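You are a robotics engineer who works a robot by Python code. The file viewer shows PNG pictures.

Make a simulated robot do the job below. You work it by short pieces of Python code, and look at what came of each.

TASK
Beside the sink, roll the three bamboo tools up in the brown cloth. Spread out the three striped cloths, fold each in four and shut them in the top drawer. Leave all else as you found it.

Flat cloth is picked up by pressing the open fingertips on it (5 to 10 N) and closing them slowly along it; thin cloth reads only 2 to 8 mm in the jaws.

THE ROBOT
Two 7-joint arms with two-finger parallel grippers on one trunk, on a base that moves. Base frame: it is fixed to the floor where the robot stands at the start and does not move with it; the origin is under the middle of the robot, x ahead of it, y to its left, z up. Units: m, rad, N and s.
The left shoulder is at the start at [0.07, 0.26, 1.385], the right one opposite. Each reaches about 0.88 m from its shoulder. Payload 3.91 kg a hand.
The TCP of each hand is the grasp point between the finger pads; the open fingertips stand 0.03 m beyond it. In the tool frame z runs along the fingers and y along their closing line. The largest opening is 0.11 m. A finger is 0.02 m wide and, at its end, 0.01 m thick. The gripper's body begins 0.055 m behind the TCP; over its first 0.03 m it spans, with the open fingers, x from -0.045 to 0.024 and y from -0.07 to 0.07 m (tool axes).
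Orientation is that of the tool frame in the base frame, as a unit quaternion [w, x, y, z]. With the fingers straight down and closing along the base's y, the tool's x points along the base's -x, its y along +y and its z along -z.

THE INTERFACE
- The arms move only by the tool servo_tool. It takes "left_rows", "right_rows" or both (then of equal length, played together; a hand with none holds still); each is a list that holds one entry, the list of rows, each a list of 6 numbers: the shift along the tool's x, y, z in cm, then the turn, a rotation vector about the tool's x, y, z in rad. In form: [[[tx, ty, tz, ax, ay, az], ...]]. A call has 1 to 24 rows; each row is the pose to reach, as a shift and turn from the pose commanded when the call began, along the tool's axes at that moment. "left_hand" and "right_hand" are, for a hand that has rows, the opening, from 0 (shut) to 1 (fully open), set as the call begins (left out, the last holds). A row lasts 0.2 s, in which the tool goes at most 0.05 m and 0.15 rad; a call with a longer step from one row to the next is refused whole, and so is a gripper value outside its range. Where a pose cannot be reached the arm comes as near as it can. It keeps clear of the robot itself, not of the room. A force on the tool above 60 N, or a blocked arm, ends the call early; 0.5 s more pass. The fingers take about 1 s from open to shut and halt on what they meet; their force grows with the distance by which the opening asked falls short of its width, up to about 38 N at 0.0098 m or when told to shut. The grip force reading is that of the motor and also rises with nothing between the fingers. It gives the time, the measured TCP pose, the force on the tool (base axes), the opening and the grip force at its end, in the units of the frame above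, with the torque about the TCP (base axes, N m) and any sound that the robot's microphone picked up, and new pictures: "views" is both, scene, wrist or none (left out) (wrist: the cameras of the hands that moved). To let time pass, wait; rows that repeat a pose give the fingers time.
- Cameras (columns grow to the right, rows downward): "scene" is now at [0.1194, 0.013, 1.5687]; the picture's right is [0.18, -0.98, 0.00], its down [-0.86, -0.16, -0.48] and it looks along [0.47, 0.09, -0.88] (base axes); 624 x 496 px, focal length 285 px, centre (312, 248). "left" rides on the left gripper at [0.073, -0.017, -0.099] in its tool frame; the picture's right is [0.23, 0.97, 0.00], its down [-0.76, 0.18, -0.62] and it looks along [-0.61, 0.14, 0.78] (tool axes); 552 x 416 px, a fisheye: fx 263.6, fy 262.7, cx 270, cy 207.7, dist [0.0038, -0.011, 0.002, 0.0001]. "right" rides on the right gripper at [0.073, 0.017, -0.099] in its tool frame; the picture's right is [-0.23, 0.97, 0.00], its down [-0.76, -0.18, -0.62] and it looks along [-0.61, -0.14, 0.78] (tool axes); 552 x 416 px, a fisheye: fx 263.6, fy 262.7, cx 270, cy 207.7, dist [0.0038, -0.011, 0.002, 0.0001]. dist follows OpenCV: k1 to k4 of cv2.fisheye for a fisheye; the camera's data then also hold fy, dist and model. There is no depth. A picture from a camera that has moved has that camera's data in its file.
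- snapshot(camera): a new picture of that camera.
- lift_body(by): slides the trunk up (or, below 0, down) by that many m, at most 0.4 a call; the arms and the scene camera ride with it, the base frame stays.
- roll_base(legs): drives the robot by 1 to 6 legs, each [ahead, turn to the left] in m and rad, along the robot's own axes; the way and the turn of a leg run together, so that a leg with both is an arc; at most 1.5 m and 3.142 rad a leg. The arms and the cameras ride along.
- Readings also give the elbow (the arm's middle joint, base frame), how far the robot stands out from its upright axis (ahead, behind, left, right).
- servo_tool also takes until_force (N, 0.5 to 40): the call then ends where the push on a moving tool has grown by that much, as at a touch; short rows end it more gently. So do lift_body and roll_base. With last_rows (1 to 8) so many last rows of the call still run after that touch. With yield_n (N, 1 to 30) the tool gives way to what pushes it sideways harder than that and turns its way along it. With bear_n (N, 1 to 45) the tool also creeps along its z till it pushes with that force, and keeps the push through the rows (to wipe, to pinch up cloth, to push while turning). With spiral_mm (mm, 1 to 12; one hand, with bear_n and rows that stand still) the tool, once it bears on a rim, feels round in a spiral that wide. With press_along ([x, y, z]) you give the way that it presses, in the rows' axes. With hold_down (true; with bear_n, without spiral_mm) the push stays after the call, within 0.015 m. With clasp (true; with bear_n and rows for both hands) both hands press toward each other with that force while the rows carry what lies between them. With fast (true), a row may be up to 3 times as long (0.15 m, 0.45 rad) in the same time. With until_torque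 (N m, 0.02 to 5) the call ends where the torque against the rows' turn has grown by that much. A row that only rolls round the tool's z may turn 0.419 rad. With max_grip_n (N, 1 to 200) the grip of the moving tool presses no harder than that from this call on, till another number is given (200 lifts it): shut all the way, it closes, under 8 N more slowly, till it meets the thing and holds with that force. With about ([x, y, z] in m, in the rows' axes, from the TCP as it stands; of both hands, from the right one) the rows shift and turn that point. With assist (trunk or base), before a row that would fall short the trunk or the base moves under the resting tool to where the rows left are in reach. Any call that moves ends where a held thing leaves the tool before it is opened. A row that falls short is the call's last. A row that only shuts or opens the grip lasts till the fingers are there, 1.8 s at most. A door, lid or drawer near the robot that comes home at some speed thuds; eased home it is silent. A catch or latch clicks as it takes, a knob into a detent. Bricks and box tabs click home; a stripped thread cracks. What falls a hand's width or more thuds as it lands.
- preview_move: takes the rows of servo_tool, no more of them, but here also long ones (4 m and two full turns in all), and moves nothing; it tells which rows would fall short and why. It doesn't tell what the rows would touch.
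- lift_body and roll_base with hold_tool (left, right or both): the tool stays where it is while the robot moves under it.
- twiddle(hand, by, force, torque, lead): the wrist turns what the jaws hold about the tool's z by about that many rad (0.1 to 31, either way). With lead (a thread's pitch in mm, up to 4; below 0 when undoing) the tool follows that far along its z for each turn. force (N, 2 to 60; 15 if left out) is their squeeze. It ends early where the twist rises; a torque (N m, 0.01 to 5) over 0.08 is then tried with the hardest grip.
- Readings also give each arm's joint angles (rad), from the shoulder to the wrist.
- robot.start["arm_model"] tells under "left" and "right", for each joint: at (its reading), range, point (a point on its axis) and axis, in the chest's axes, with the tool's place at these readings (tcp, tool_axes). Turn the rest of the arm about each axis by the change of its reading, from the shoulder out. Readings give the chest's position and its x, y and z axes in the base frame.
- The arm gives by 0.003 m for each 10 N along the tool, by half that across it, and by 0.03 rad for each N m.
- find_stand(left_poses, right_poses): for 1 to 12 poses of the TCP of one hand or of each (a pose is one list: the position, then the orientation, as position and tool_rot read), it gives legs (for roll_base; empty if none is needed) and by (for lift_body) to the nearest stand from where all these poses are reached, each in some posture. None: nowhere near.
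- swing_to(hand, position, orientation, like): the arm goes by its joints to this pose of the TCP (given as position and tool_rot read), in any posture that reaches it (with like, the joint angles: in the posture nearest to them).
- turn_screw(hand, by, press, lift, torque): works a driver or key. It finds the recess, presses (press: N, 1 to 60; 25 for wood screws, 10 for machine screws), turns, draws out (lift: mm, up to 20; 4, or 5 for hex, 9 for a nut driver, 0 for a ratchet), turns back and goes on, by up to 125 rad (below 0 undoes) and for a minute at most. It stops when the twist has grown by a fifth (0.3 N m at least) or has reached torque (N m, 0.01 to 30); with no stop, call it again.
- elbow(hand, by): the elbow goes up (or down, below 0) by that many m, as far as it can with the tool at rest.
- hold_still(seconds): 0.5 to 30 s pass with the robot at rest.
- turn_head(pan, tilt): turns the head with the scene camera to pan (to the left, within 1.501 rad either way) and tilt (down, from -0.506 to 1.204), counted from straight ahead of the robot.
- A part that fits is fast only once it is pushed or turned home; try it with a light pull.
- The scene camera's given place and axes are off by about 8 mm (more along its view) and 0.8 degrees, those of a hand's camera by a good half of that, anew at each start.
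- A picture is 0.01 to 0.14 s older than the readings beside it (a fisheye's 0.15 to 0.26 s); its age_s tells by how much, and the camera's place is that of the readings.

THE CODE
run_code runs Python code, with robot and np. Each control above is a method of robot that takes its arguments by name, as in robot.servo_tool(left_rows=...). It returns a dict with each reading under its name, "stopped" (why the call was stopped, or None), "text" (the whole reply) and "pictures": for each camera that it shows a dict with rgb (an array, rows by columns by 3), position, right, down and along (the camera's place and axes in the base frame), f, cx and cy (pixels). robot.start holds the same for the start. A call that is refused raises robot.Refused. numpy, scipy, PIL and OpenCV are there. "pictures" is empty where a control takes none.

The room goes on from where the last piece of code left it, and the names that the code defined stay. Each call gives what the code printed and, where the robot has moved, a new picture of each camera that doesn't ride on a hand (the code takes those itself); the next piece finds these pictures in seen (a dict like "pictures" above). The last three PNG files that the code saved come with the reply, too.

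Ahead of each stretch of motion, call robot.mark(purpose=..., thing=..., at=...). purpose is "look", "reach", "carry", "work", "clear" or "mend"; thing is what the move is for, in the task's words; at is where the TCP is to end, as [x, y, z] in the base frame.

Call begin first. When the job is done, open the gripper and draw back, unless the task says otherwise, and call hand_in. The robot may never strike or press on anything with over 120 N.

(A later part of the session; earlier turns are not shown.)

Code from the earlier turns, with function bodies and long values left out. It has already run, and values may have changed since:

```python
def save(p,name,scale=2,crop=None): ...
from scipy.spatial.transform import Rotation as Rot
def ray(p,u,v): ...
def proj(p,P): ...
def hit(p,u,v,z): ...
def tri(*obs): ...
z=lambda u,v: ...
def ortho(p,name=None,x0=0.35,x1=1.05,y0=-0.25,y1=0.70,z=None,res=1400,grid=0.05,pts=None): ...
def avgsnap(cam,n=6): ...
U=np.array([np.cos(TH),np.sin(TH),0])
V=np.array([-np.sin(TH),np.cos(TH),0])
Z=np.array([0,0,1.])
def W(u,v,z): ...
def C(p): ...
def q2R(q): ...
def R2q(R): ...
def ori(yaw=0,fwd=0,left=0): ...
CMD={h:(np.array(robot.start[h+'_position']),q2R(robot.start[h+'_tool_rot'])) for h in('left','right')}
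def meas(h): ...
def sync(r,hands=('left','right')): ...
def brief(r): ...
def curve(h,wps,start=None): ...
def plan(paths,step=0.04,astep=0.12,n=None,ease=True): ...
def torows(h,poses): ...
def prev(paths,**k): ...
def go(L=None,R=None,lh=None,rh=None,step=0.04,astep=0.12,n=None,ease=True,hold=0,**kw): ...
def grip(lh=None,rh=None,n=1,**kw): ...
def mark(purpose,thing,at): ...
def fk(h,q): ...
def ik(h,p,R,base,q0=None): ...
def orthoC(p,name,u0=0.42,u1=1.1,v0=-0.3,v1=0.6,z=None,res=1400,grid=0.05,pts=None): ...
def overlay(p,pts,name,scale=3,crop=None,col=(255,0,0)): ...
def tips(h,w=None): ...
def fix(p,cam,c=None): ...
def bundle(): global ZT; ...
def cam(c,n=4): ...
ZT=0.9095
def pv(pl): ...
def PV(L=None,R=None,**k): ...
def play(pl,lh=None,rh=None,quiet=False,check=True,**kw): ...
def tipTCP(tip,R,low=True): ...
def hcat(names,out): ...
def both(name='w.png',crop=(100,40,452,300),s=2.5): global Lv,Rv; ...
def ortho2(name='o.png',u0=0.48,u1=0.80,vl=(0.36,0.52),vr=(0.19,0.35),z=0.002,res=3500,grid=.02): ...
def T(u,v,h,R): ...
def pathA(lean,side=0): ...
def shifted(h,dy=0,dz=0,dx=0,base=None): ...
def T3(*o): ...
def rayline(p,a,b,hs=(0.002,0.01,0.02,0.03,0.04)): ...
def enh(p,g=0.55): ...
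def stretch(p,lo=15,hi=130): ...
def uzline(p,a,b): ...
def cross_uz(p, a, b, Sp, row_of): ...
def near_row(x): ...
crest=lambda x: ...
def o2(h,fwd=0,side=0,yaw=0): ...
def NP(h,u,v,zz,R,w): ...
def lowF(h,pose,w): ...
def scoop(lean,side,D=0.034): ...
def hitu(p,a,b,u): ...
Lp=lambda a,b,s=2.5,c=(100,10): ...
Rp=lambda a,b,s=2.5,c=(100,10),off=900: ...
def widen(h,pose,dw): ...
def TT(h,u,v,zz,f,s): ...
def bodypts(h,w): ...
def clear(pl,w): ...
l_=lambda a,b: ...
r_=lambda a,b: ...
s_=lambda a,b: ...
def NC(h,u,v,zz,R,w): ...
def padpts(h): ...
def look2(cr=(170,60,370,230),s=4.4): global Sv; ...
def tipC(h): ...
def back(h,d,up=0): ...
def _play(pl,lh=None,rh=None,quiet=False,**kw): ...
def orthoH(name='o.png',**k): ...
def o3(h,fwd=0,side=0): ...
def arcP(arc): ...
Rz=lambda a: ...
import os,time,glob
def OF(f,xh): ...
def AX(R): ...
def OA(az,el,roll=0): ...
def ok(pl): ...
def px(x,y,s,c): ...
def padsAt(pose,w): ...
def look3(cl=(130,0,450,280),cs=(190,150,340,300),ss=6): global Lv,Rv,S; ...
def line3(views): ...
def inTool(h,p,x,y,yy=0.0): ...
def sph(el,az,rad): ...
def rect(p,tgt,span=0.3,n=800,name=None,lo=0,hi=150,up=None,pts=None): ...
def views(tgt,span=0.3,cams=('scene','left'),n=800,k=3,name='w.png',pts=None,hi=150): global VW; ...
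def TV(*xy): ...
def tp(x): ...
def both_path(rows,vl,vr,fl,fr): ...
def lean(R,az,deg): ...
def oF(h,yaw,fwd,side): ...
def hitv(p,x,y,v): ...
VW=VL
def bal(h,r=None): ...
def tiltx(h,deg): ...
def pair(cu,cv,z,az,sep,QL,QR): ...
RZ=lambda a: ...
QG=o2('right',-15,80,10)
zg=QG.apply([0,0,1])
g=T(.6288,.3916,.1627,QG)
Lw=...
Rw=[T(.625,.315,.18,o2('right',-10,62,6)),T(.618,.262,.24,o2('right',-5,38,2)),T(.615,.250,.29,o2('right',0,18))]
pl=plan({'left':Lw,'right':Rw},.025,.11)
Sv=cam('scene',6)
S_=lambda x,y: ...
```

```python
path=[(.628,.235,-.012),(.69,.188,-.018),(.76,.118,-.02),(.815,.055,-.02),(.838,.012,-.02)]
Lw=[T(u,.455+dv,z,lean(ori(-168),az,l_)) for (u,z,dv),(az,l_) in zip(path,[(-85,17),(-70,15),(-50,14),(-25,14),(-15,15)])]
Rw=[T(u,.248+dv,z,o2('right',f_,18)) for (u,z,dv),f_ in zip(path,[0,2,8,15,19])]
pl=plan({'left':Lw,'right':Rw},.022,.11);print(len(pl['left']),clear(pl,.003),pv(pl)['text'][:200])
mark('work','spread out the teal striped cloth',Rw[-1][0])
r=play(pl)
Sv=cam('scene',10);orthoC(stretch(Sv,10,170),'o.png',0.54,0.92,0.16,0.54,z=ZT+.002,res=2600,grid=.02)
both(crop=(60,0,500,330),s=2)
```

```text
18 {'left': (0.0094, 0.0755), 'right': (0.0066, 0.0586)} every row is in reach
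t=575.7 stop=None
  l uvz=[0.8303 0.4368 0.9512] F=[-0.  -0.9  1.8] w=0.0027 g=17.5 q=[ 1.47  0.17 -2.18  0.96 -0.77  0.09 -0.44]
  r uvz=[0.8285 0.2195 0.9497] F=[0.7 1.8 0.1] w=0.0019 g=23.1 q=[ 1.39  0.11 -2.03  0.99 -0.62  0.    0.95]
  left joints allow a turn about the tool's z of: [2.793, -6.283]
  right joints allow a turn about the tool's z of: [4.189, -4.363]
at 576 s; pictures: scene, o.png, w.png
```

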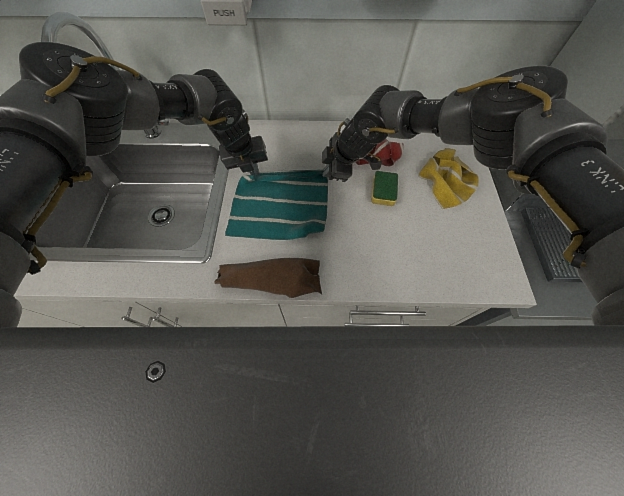

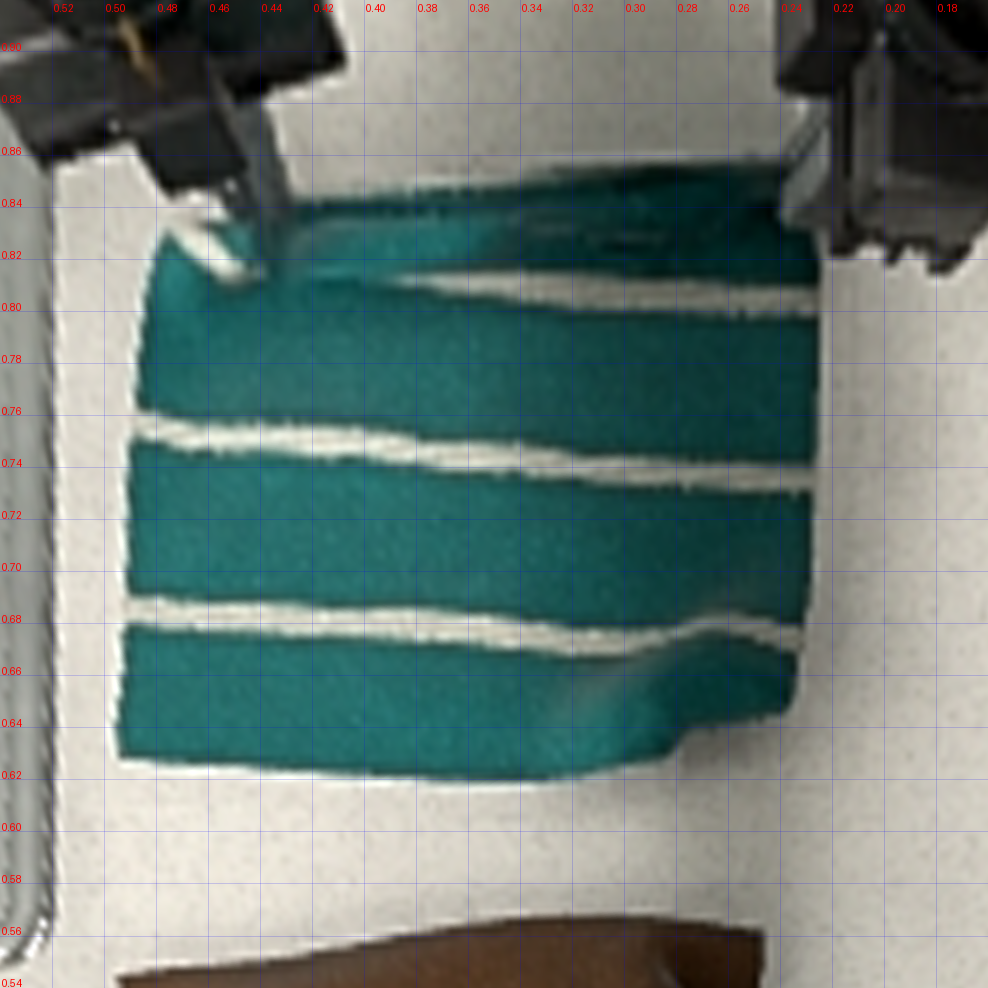

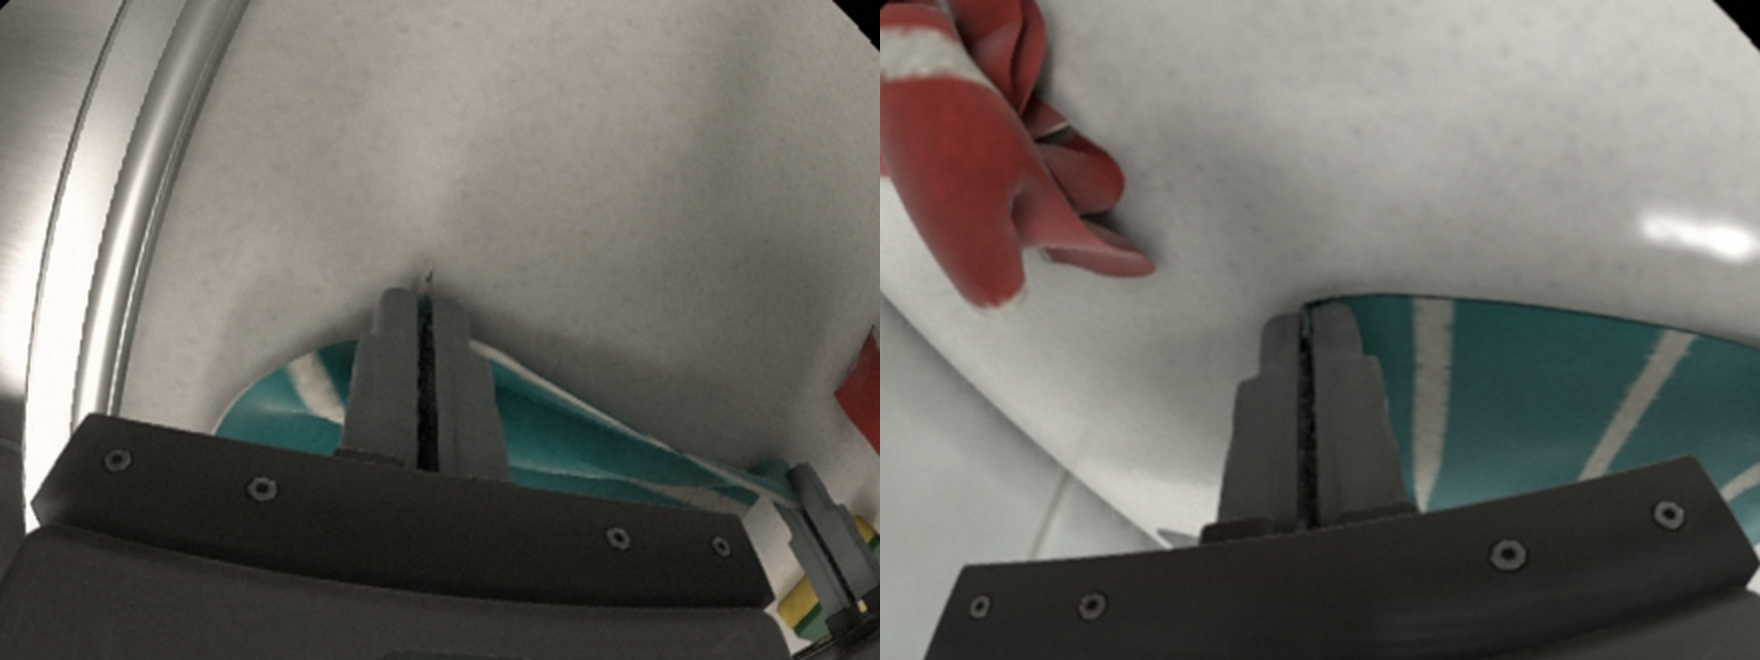

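```python
a,b=CMD['left'],CMD['right']
mark('clear','teal striped cloth',b[0]+Z*.05)
pl={'left':[(a[0]+V*dv+U*du+Z*dz,a[1]) for du,dv,dz in[(.003,.002,-.002),(.005,.008,-.003),(.006,.014,-.002),(.008,.018,.008),(.008,.020,.028),(.004,.022,.05)]],
    'right':[(b[0]+V*dv+U*du+Z*dz,b[1]) for du,dv,dz in[(.003,0,-.001),(.008,0,.001),(.014,-.001,.004),(.016,-.004,.014),(.012,-.010,.032),(.004,-.018,.05)]]}
r=play(pl,lh=0.04,rh=0.03,max_grip_n=200)
time.sleep(1.0)
Sv=cam('scene',10);orthoC(stretch(Sv,10,170),'o.png',0.54,0.92,0.16,0.54,z=ZT+.002,res=2600,grid=.02)
both(crop=(60,0,500,330),s=2)
```

```text
t=578.2 stop=None
  l uvz=[0.8341 0.4584 1.0002] F=[0.1 0.4 0.4] w=0.0395 g=0.0 q=[ 1.56  0.24 -2.15  1.07 -0.83  0.1  -0.44]
  r uvz=[0.8335 0.2002 0.999 ] F=[1.  0.4 0.2] w=0.0300 g=0.0 q=[ 1.49  0.18 -2.02  1.12 -0.67  0.01  0.99]
  left joints allow a turn about the tool's z of: [2.793, -6.283]
  right joints allow a turn about the tool's z of: [4.189, -4.363]
at 578 s; pictures: scene, o.png, w.png
```

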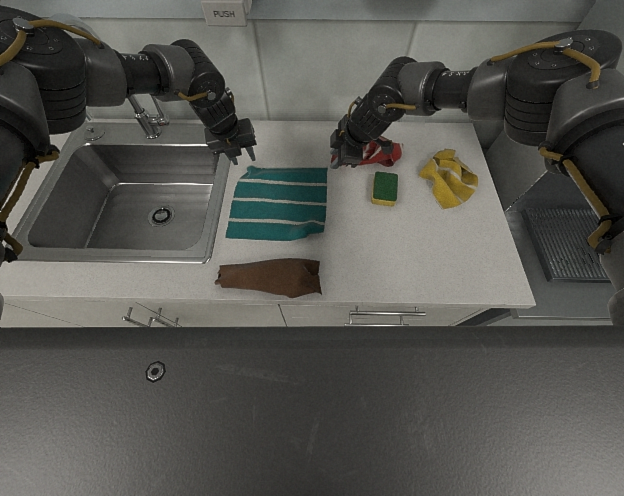

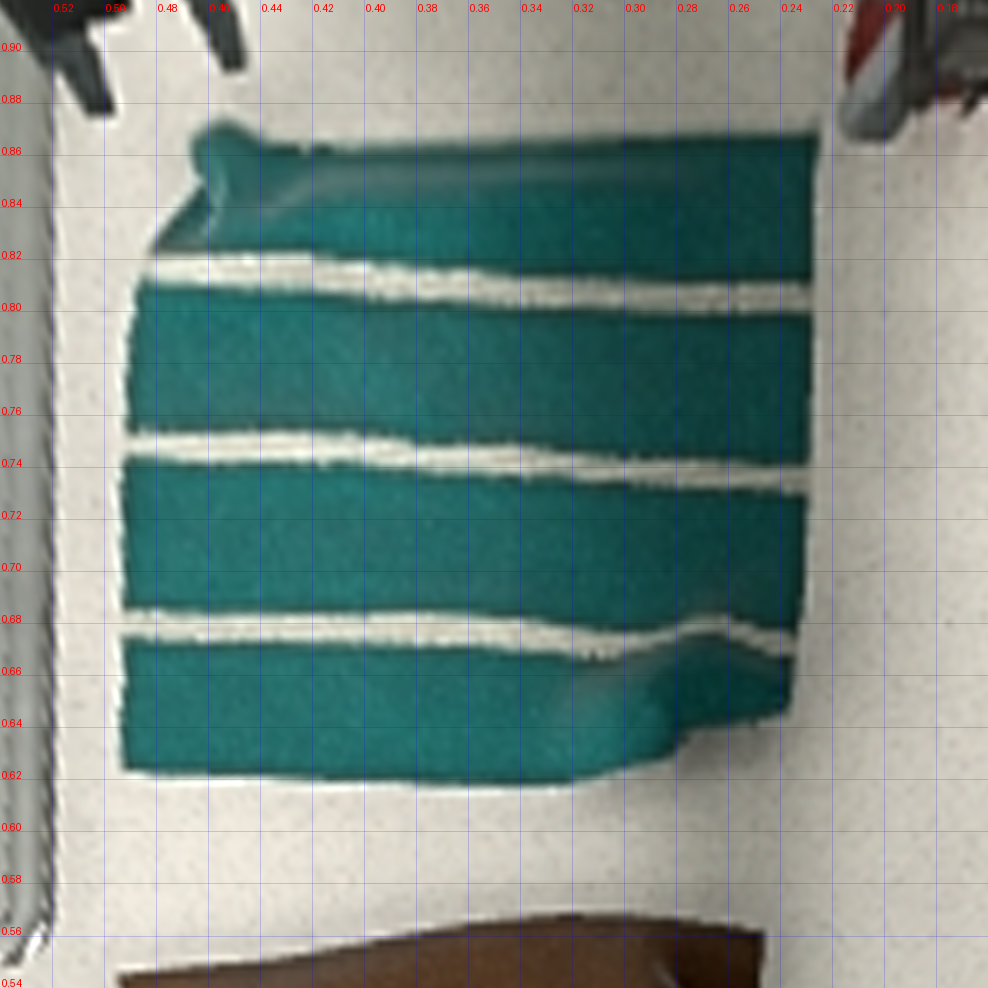

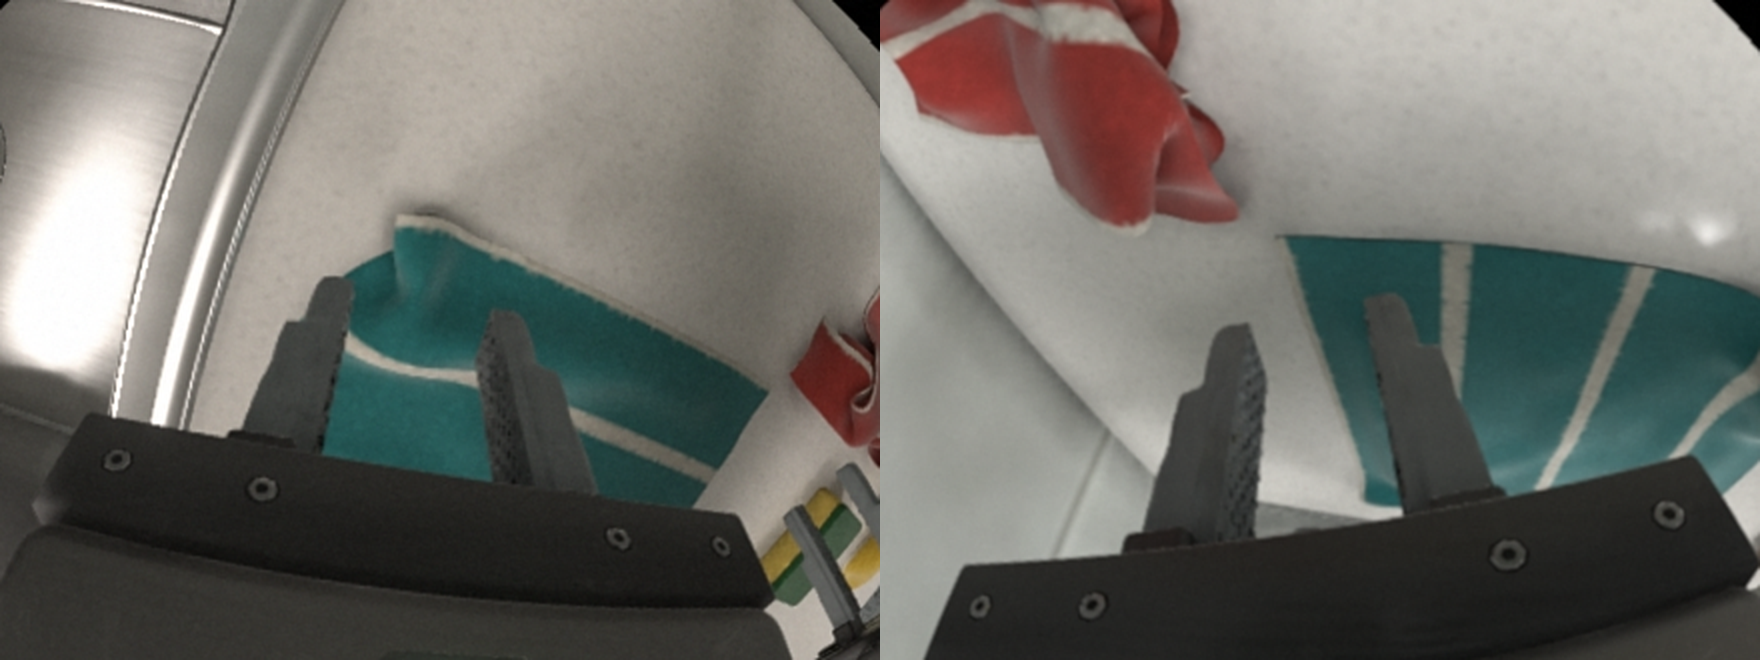

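```python
QR=o2('right',0,48)
Rw=[T(.78,.185,.065,o2('right',12,26)),T(.70,.185,.05,o2('right',4,40)),T(.665,.195,.028,QR)]
pl=plan({'right':Rw},.03,.11);print(len(pl['right']),clear(pl,.03),pv(pl)['text'][:200])
mark('reach','curled corner of the teal striped cloth',T(.665,.245,.01,QR)[0])
r=play(pl,rh=0.004)
time.sleep(.4)
views((0.655,0.26,0.01),0.13,('scene','right'),800,k=8,hi=170)
VR=VW
views((0.85,0.455,0.005),0.10,('scene','left'),700,k=8,hi=190,name='w1.png');VL=VW
```

```text
8 {'right': (0.0206, 0.0315)} every row is in reach
t=580.3 stop=None
  l uvz=[0.8339 0.4586 1.0003] F=[0.4 0.5 0.5] w=0.0395 g=0.0 q=[ 1.56  0.24 -2.15  1.07 -0.83  0.1  -0.44]
  r uvz=[0.6651 0.1716 0.9574] F=[1.  0.3 0.3] w=0.0042 g=0.1 q=[ 1.22  0.6  -1.88  1.57 -0.39  0.22  0.94]
  right joints allow a turn about the tool's z of: [2.269, -4.189]
at 580 s; pictures: scene, w.png, w1.png
```

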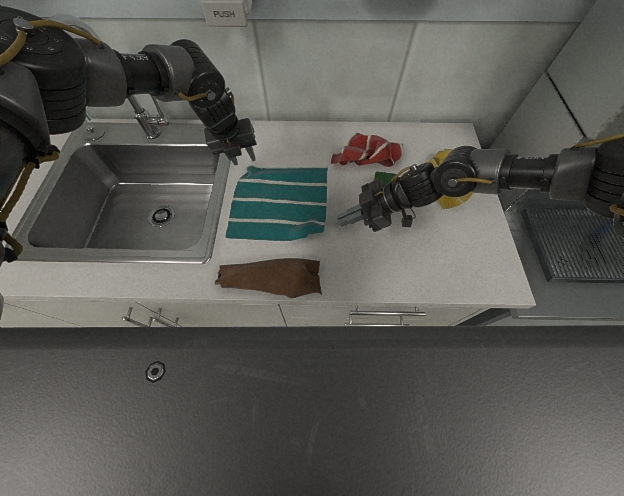

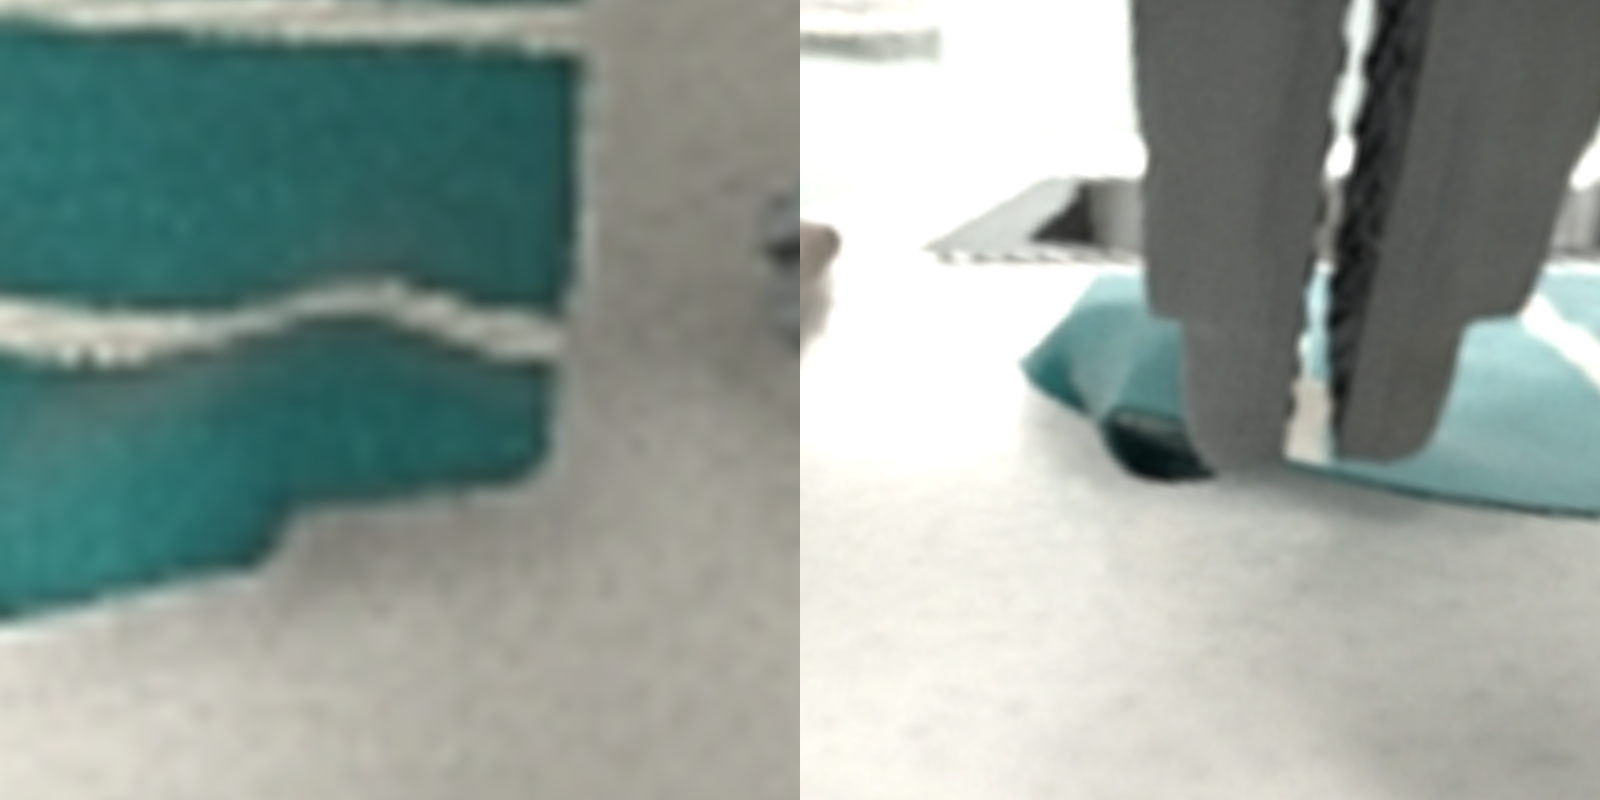

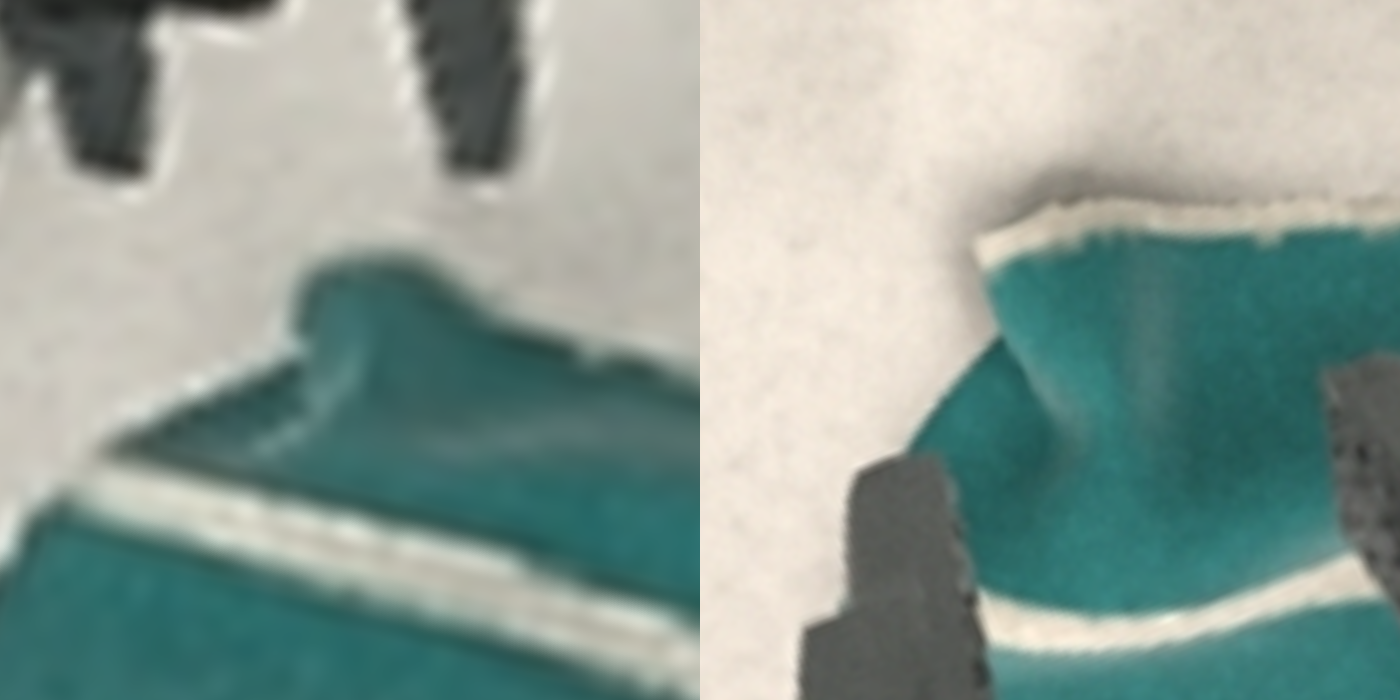

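```python
QR=lean(ori(180),0,0)
Rw=[T(.675,.215,.05,lean(ori(120),90,30)),T(.69,.255,.04,lean(ori(165),90,8)),T(.692,.265,.018,QR)]
pl=plan({'right':Rw},.03,.135);print(len(pl['right']),clear(pl,.044),pv(pl)['text'][:200])
r=play(pl,rh=0.044,quiet=True)
r=go(R=[T(.692,.265,.007,QR),T(.692,.265,-.0004,QR)],step=.008,ease=False,hold=2)
print(bal('right'),C(meas('right')[1].apply([0,1,0])).round(4))
save(stretch(cam('right',3),5,200),'r.png',3,(100,30,450,300))
```

```text
15 {'right': (0.018, 0.0386)} every row is in reach
t=584.9 stop=None
  l uvz=[0.8334 0.4588 1.0007] F=[-0.1  0.7  0.3] w=0.0395 g=0.1 q=[ 1.57  0.23 -2.18  1.08 -0.81  0.12 -0.42]
  r uvz=[0.6926 0.2642 0.9415] F=[0.2 0.2 5.7] w=0.0441 g=0.1 q=[ 1.48 -0.16 -2.2   1.11 -0.98  0.18 -0.19]
  right joints allow a turn about the tool's z of: [3.491, -2.967]
(5.7, 1.03) [-0.0009 -1.      0.004 ]
at 585 s; pictures: scene, r.png
```

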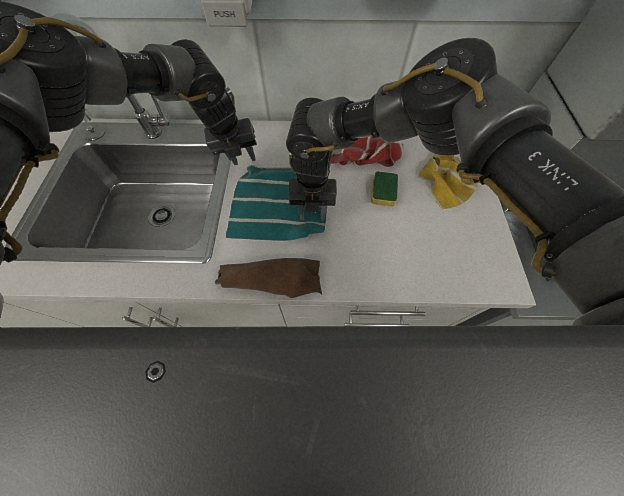

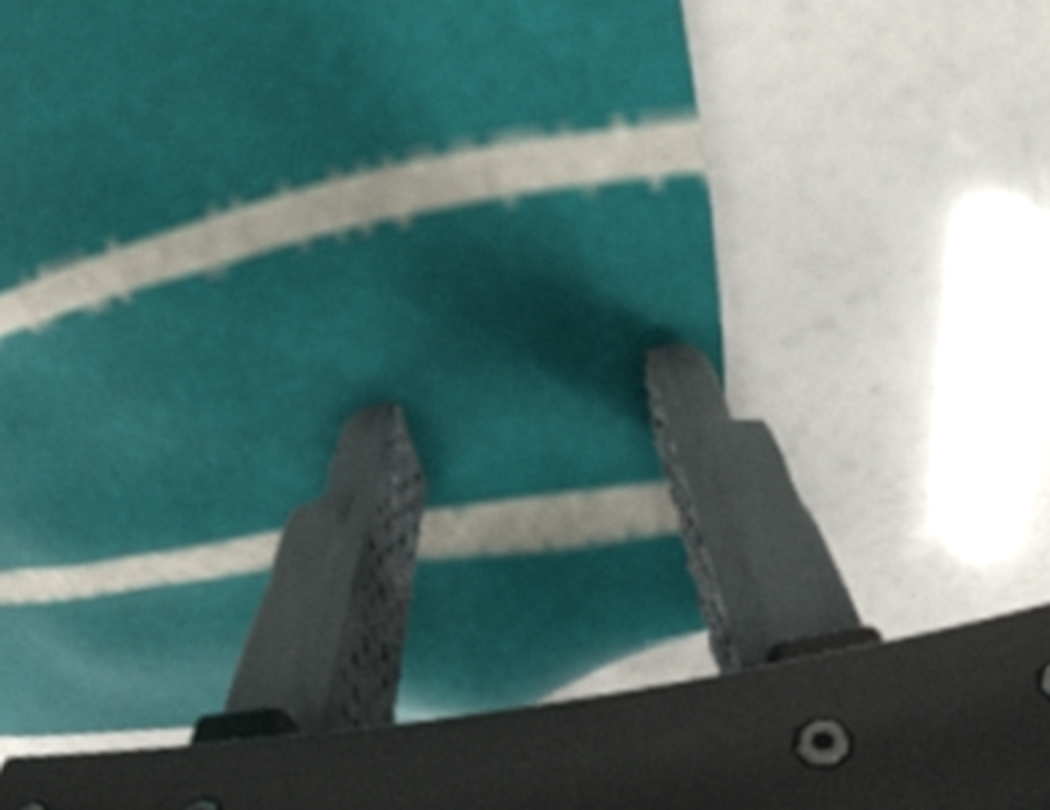

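```python
b=tiltx('right',-0.4);ss=np.r_[0,0,np.linspace(.0013,.019,14),.019]
mark('work','curled corner of the teal striped cloth',b[0]+V*.02+Z*.04)
r=play({'right':[(b[0]+V*s_-Z*.0003,b[1]) for s_ in ss]},rh=0,max_grip_n=7.5)
if r['right_grip_width']>0.001:
    r=go(R=[T(.694,.285,.018,QR),T(.699,.286,.042,lean(ori(180),90,8))],step=.012)
time.sleep(.7)
Sv=cam('scene',10);orthoC(stretch(Sv,10,170),'o.png',0.54,0.92,0.16,0.54,z=ZT+.002,res=2600,grid=.02)
save(stretch(cam('right',3),5,200),'r.png',3,(100,30,450,300))
```

```text
t=588.5 stop=None
  l uvz=[0.8337 0.4586 1.0004] F=[0.2 0.4 0.4] w=0.0395 g=0.1 q=[ 1.57  0.23 -2.18  1.08 -0.81  0.12 -0.42]
  r uvz=[0.6924 0.2832 0.9416] F=[ 1.3 -0.5  4.6] w=0.0027 g=14.1 q=[ 1.44 -0.21 -2.13  1.02 -1.05  0.15 -0.24]
  right joints allow a turn about the tool's z of: [3.665, -2.967]
t=589.9 stop=None
  l uvz=[0.8341 0.4585 1.0006] F=[0.1 0.3 0.6] w=0.0395 g=0.0 q=[ 1.57  0.23 -2.18  1.08 -0.81  0.12 -0.42]
  r uvz=[0.6998 0.2811 0.9819] F=[1.  0.3 0. ] w=0.0027 g=14.5 q=[ 1.5  -0.06 -2.02  1.2  -1.    0.12 -0.23]
  right joints allow a turn about the tool's z of: [3.491, -3.142]
at 590 s; pictures: scene, o.png, r.png
```

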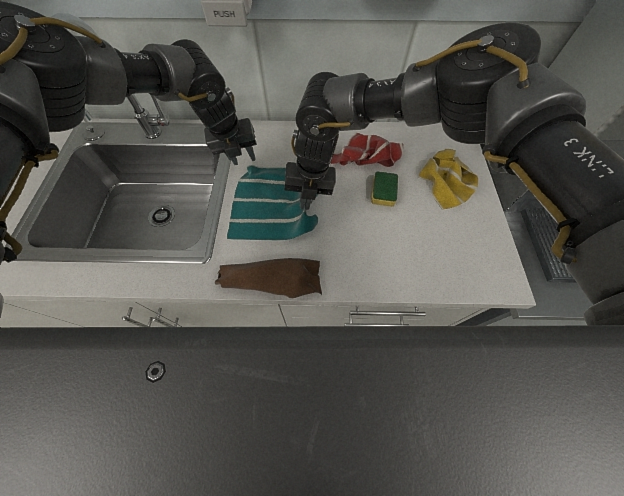

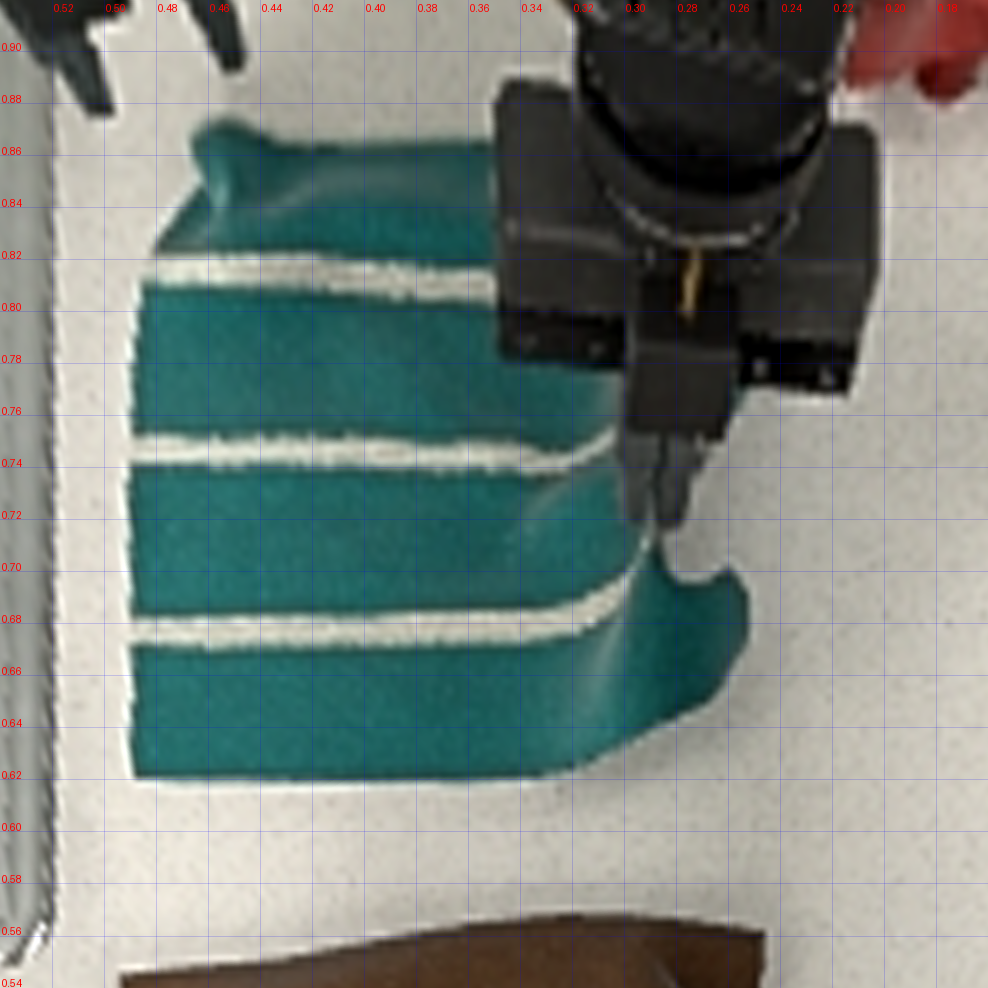

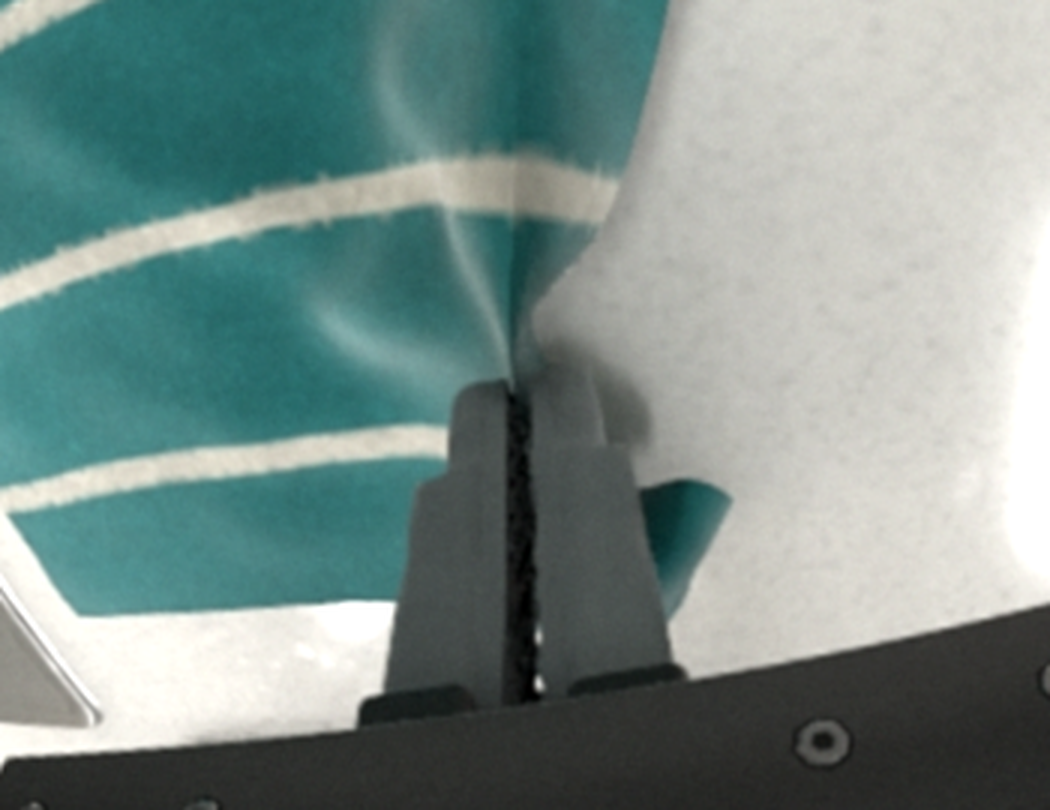

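```python
Rw=[T(.705,.286,.056,ori(160)),T(.728,.288,.040,ori(148)),T(.738,.290,.016,ori(155))]
r=go(R=Rw,step=.012,astep=.1)
time.sleep(.5)
Sv=cam('scene',10);orthoC(stretch(Sv,10,170),'o.png',0.54,0.92,0.16,0.54,z=ZT+.002,res=2600,grid=.02)
save(stretch(cam('right',3),5,200),'r.png',3,(100,30,450,300))
```

```text
t=592.7 stop=None
  l uvz=[0.8342 0.4585 1.0004] F=[0.3 0.7 0.2] w=0.0395 g=0.0 q=[ 1.57  0.23 -2.18  1.08 -0.81  0.12 -0.42]
  r uvz=[0.7369 0.2903 0.9549] F=[1.2 0.3 0.7] w=0.0027 g=14.1 q=[ 1.4  -0.3  -2.12  0.65 -1.13  0.27 -0.04]
  right joints allow a turn about the tool's z of: [3.665, -3.316]
at 593 s; pictures: scene, o.png, r.png
```

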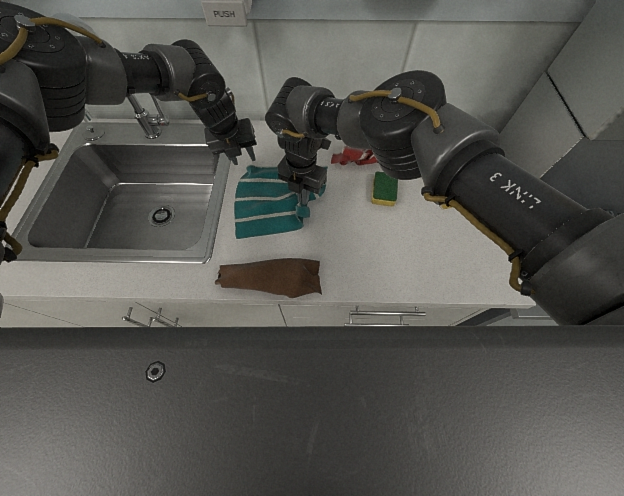

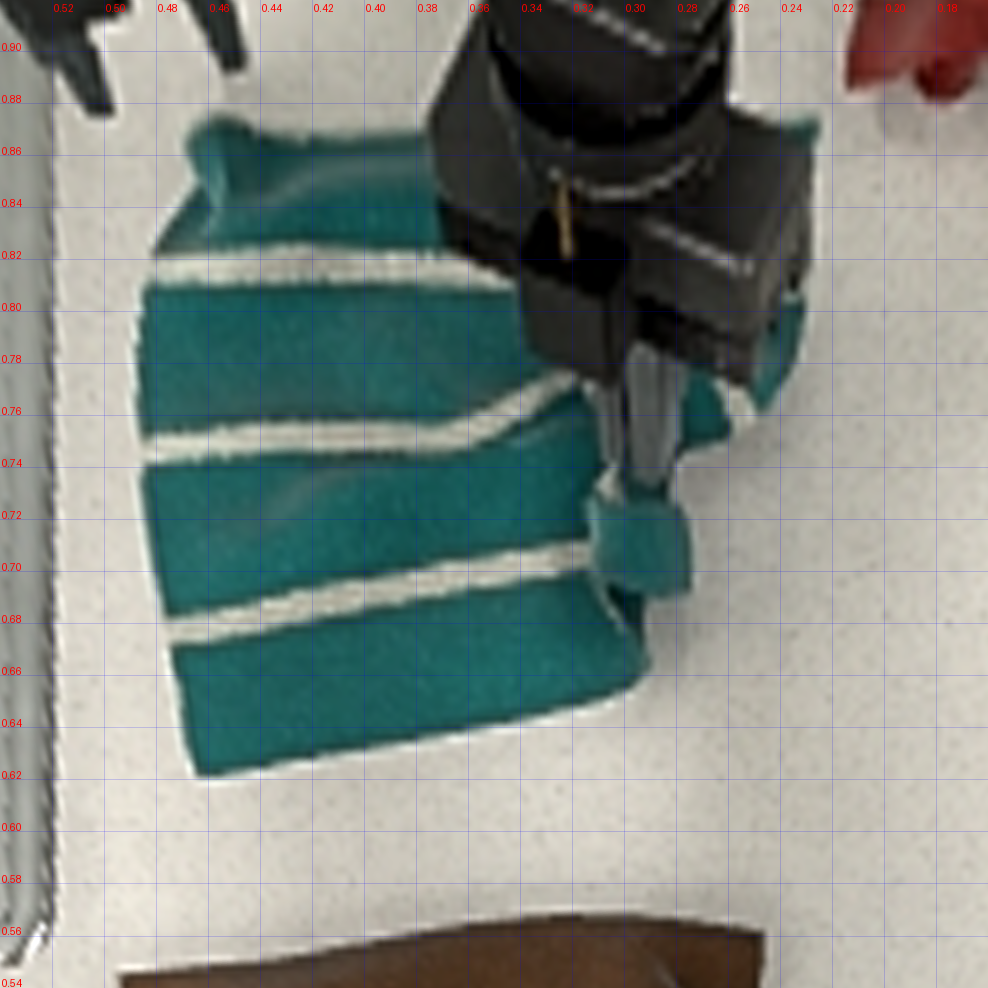

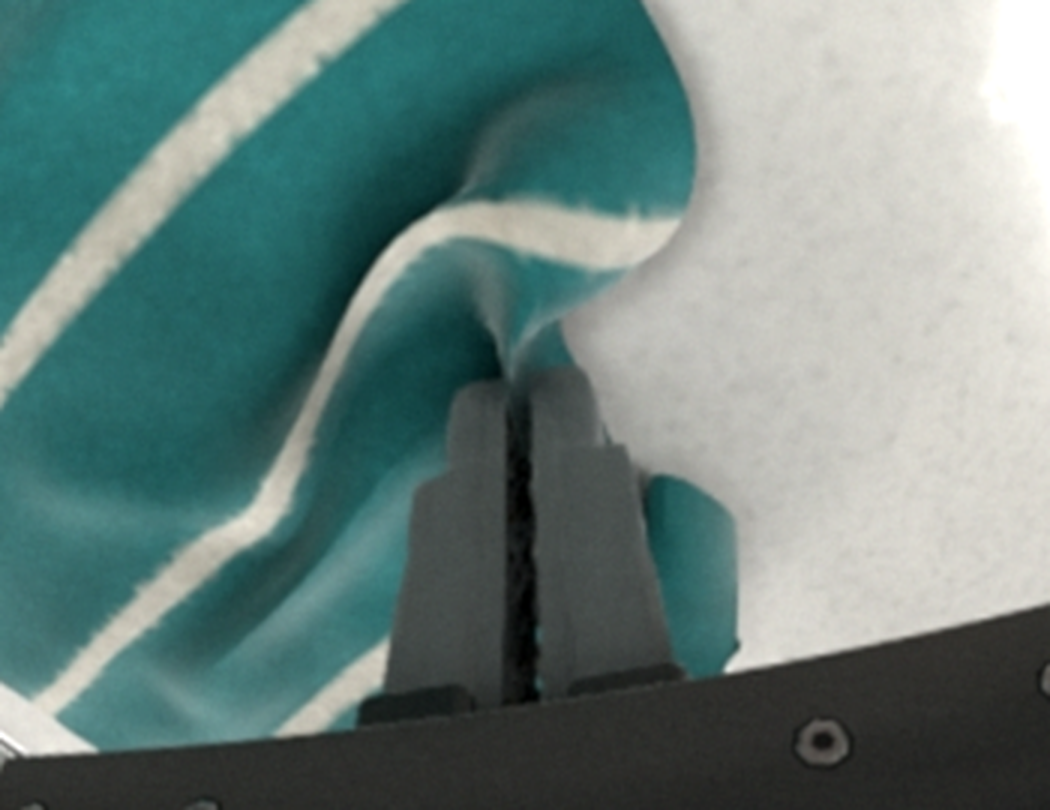

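```python
Rw=[T(.722,.284,.018,ori(168)),T(.70,.278,.016,ori(180)),T(.688,.278,.008,ori(184))]
r=go(R=Rw,step=.012,astep=.1)
time.sleep(.5)
Sv=cam('scene',10);orthoC(stretch(Sv,10,170),'o.png',0.54,0.92,0.16,0.54,z=ZT+.002,res=2600,grid=.02)
save(stretch(cam('right',3),5,200),'r.png',3,(100,30,450,300))
```

```text
t=594.8 stop=None
  l uvz=[0.8342 0.4587 1.0004] F=[0.2 0.1 0.4] w=0.0395 g=0.0 q=[ 1.58  0.23 -2.18  1.08 -0.81  0.12 -0.42]
  r uvz=[0.6883 0.2776 0.9471] F=[1.4 0.3 0.5] w=0.0027 g=14.0 q=[ 1.48 -0.18 -2.15  1.11 -1.02  0.15 -0.26]
  right joints allow a turn about the tool's z of: [3.665, -2.967]
at 595 s; pictures: scene, o.png, r.png
```

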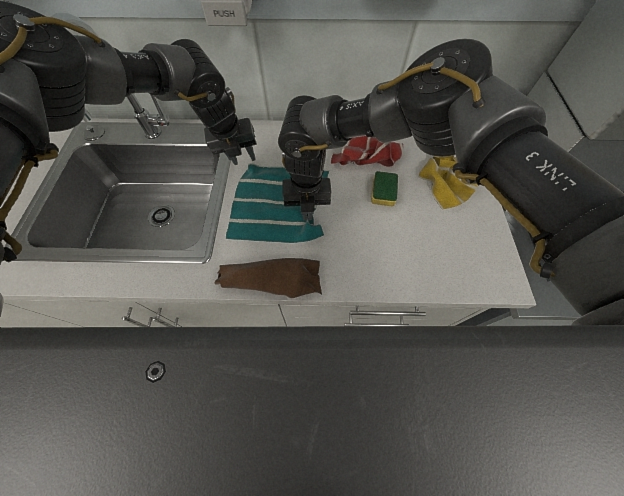

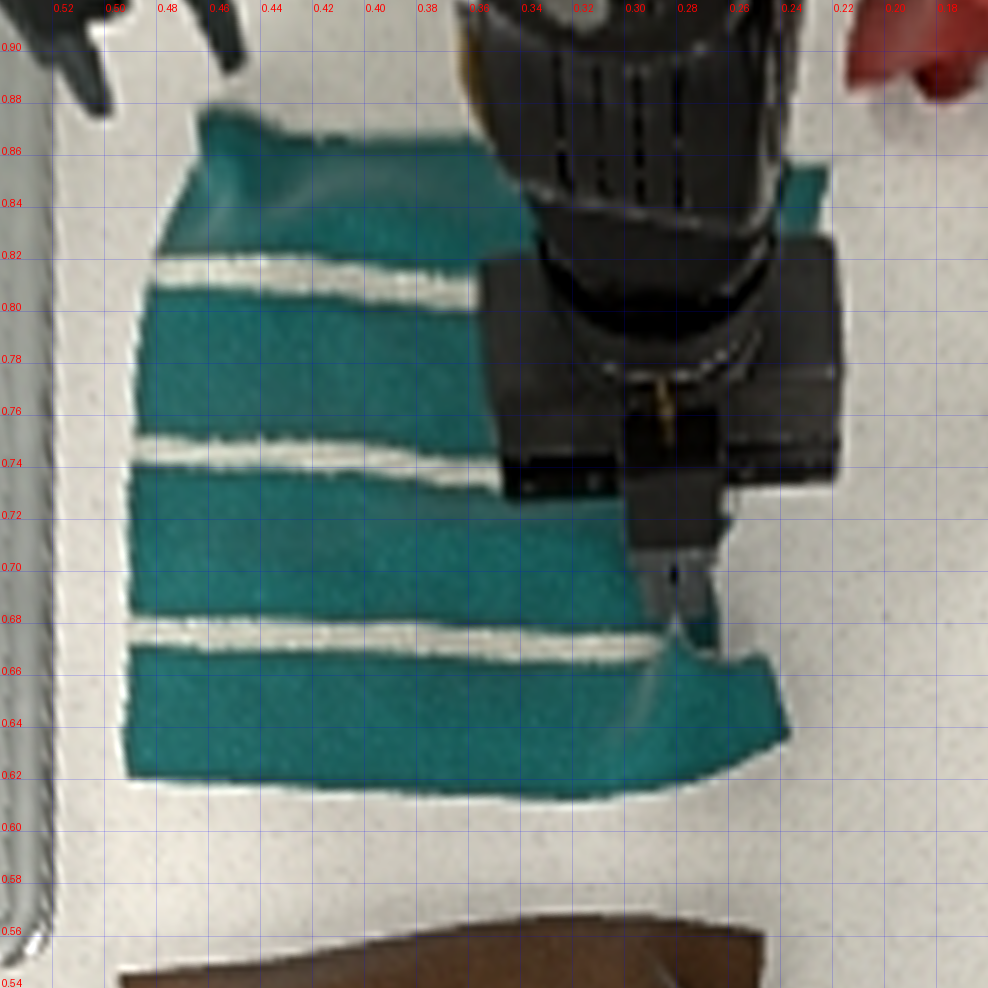

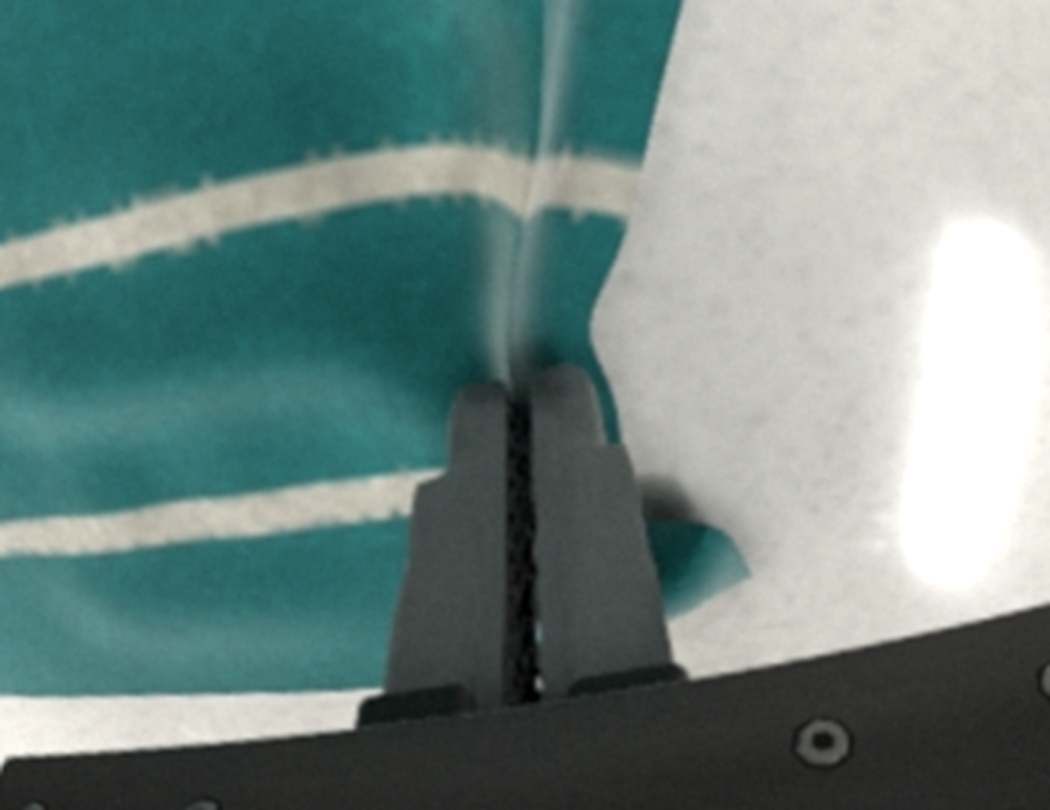

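```python
Q=ori(180)*Rot.from_rotvec([np.radians(-.3),0,0])
r=play({'right':[T(.689,.278,.003,Q),T(.690,.278,-.0002,Q)]},quiet=True)
r=play({'right':[T(.690,v,-.0002,Q) for v in(.276,.268,.259,.257)]},rh=0.046,max_grip_n=200,quiet=True)
mark('clear','teal striped cloth',T(.64,.17,.10,Q)[0])
r=go(L=[T(.82,.46,.08,lean(ori(-160),-15,15)),T(.74,.47,.12,lean(ori(-140),-40,18)),T(.64,.47,.15,lean(ori(-120),-60,20))],
     R=[T(.69,.256,.02,Q),T(.67,.21,.09,lean(ori(160),70,10)),T(.62,.12,.15,lean(ori(130),70,18))],step=.04)
Sv=cam('scene',30);orthoC(stretch(Sv,10,190),'o.png',0.42,1.1,-0.3,0.56,z=ZT+.002,res=1600,grid=.05)
```

```text
t=599.5 stop=None
  l uvz=[0.6356 0.4788 1.0875] F=[0.1 0.6 0.2] w=0.0395 g=0.1 q=[ 1.66  0.78 -1.89  2.06 -0.97 -0.12  0.69]
  r uvz=[0.6173 0.1117 1.0881] F=[ 1.   0.4 -0.2] w=0.0456 g=0.1 q=[ 1.62  0.61 -1.82  2.11 -1.06 -0.16  0.77]
  left joints allow a turn about the tool's z of: [3.665, -2.269]
  right joints allow a turn about the tool's z of: [2.269, -3.84]
at 600 s; pictures: scene, o.png
```

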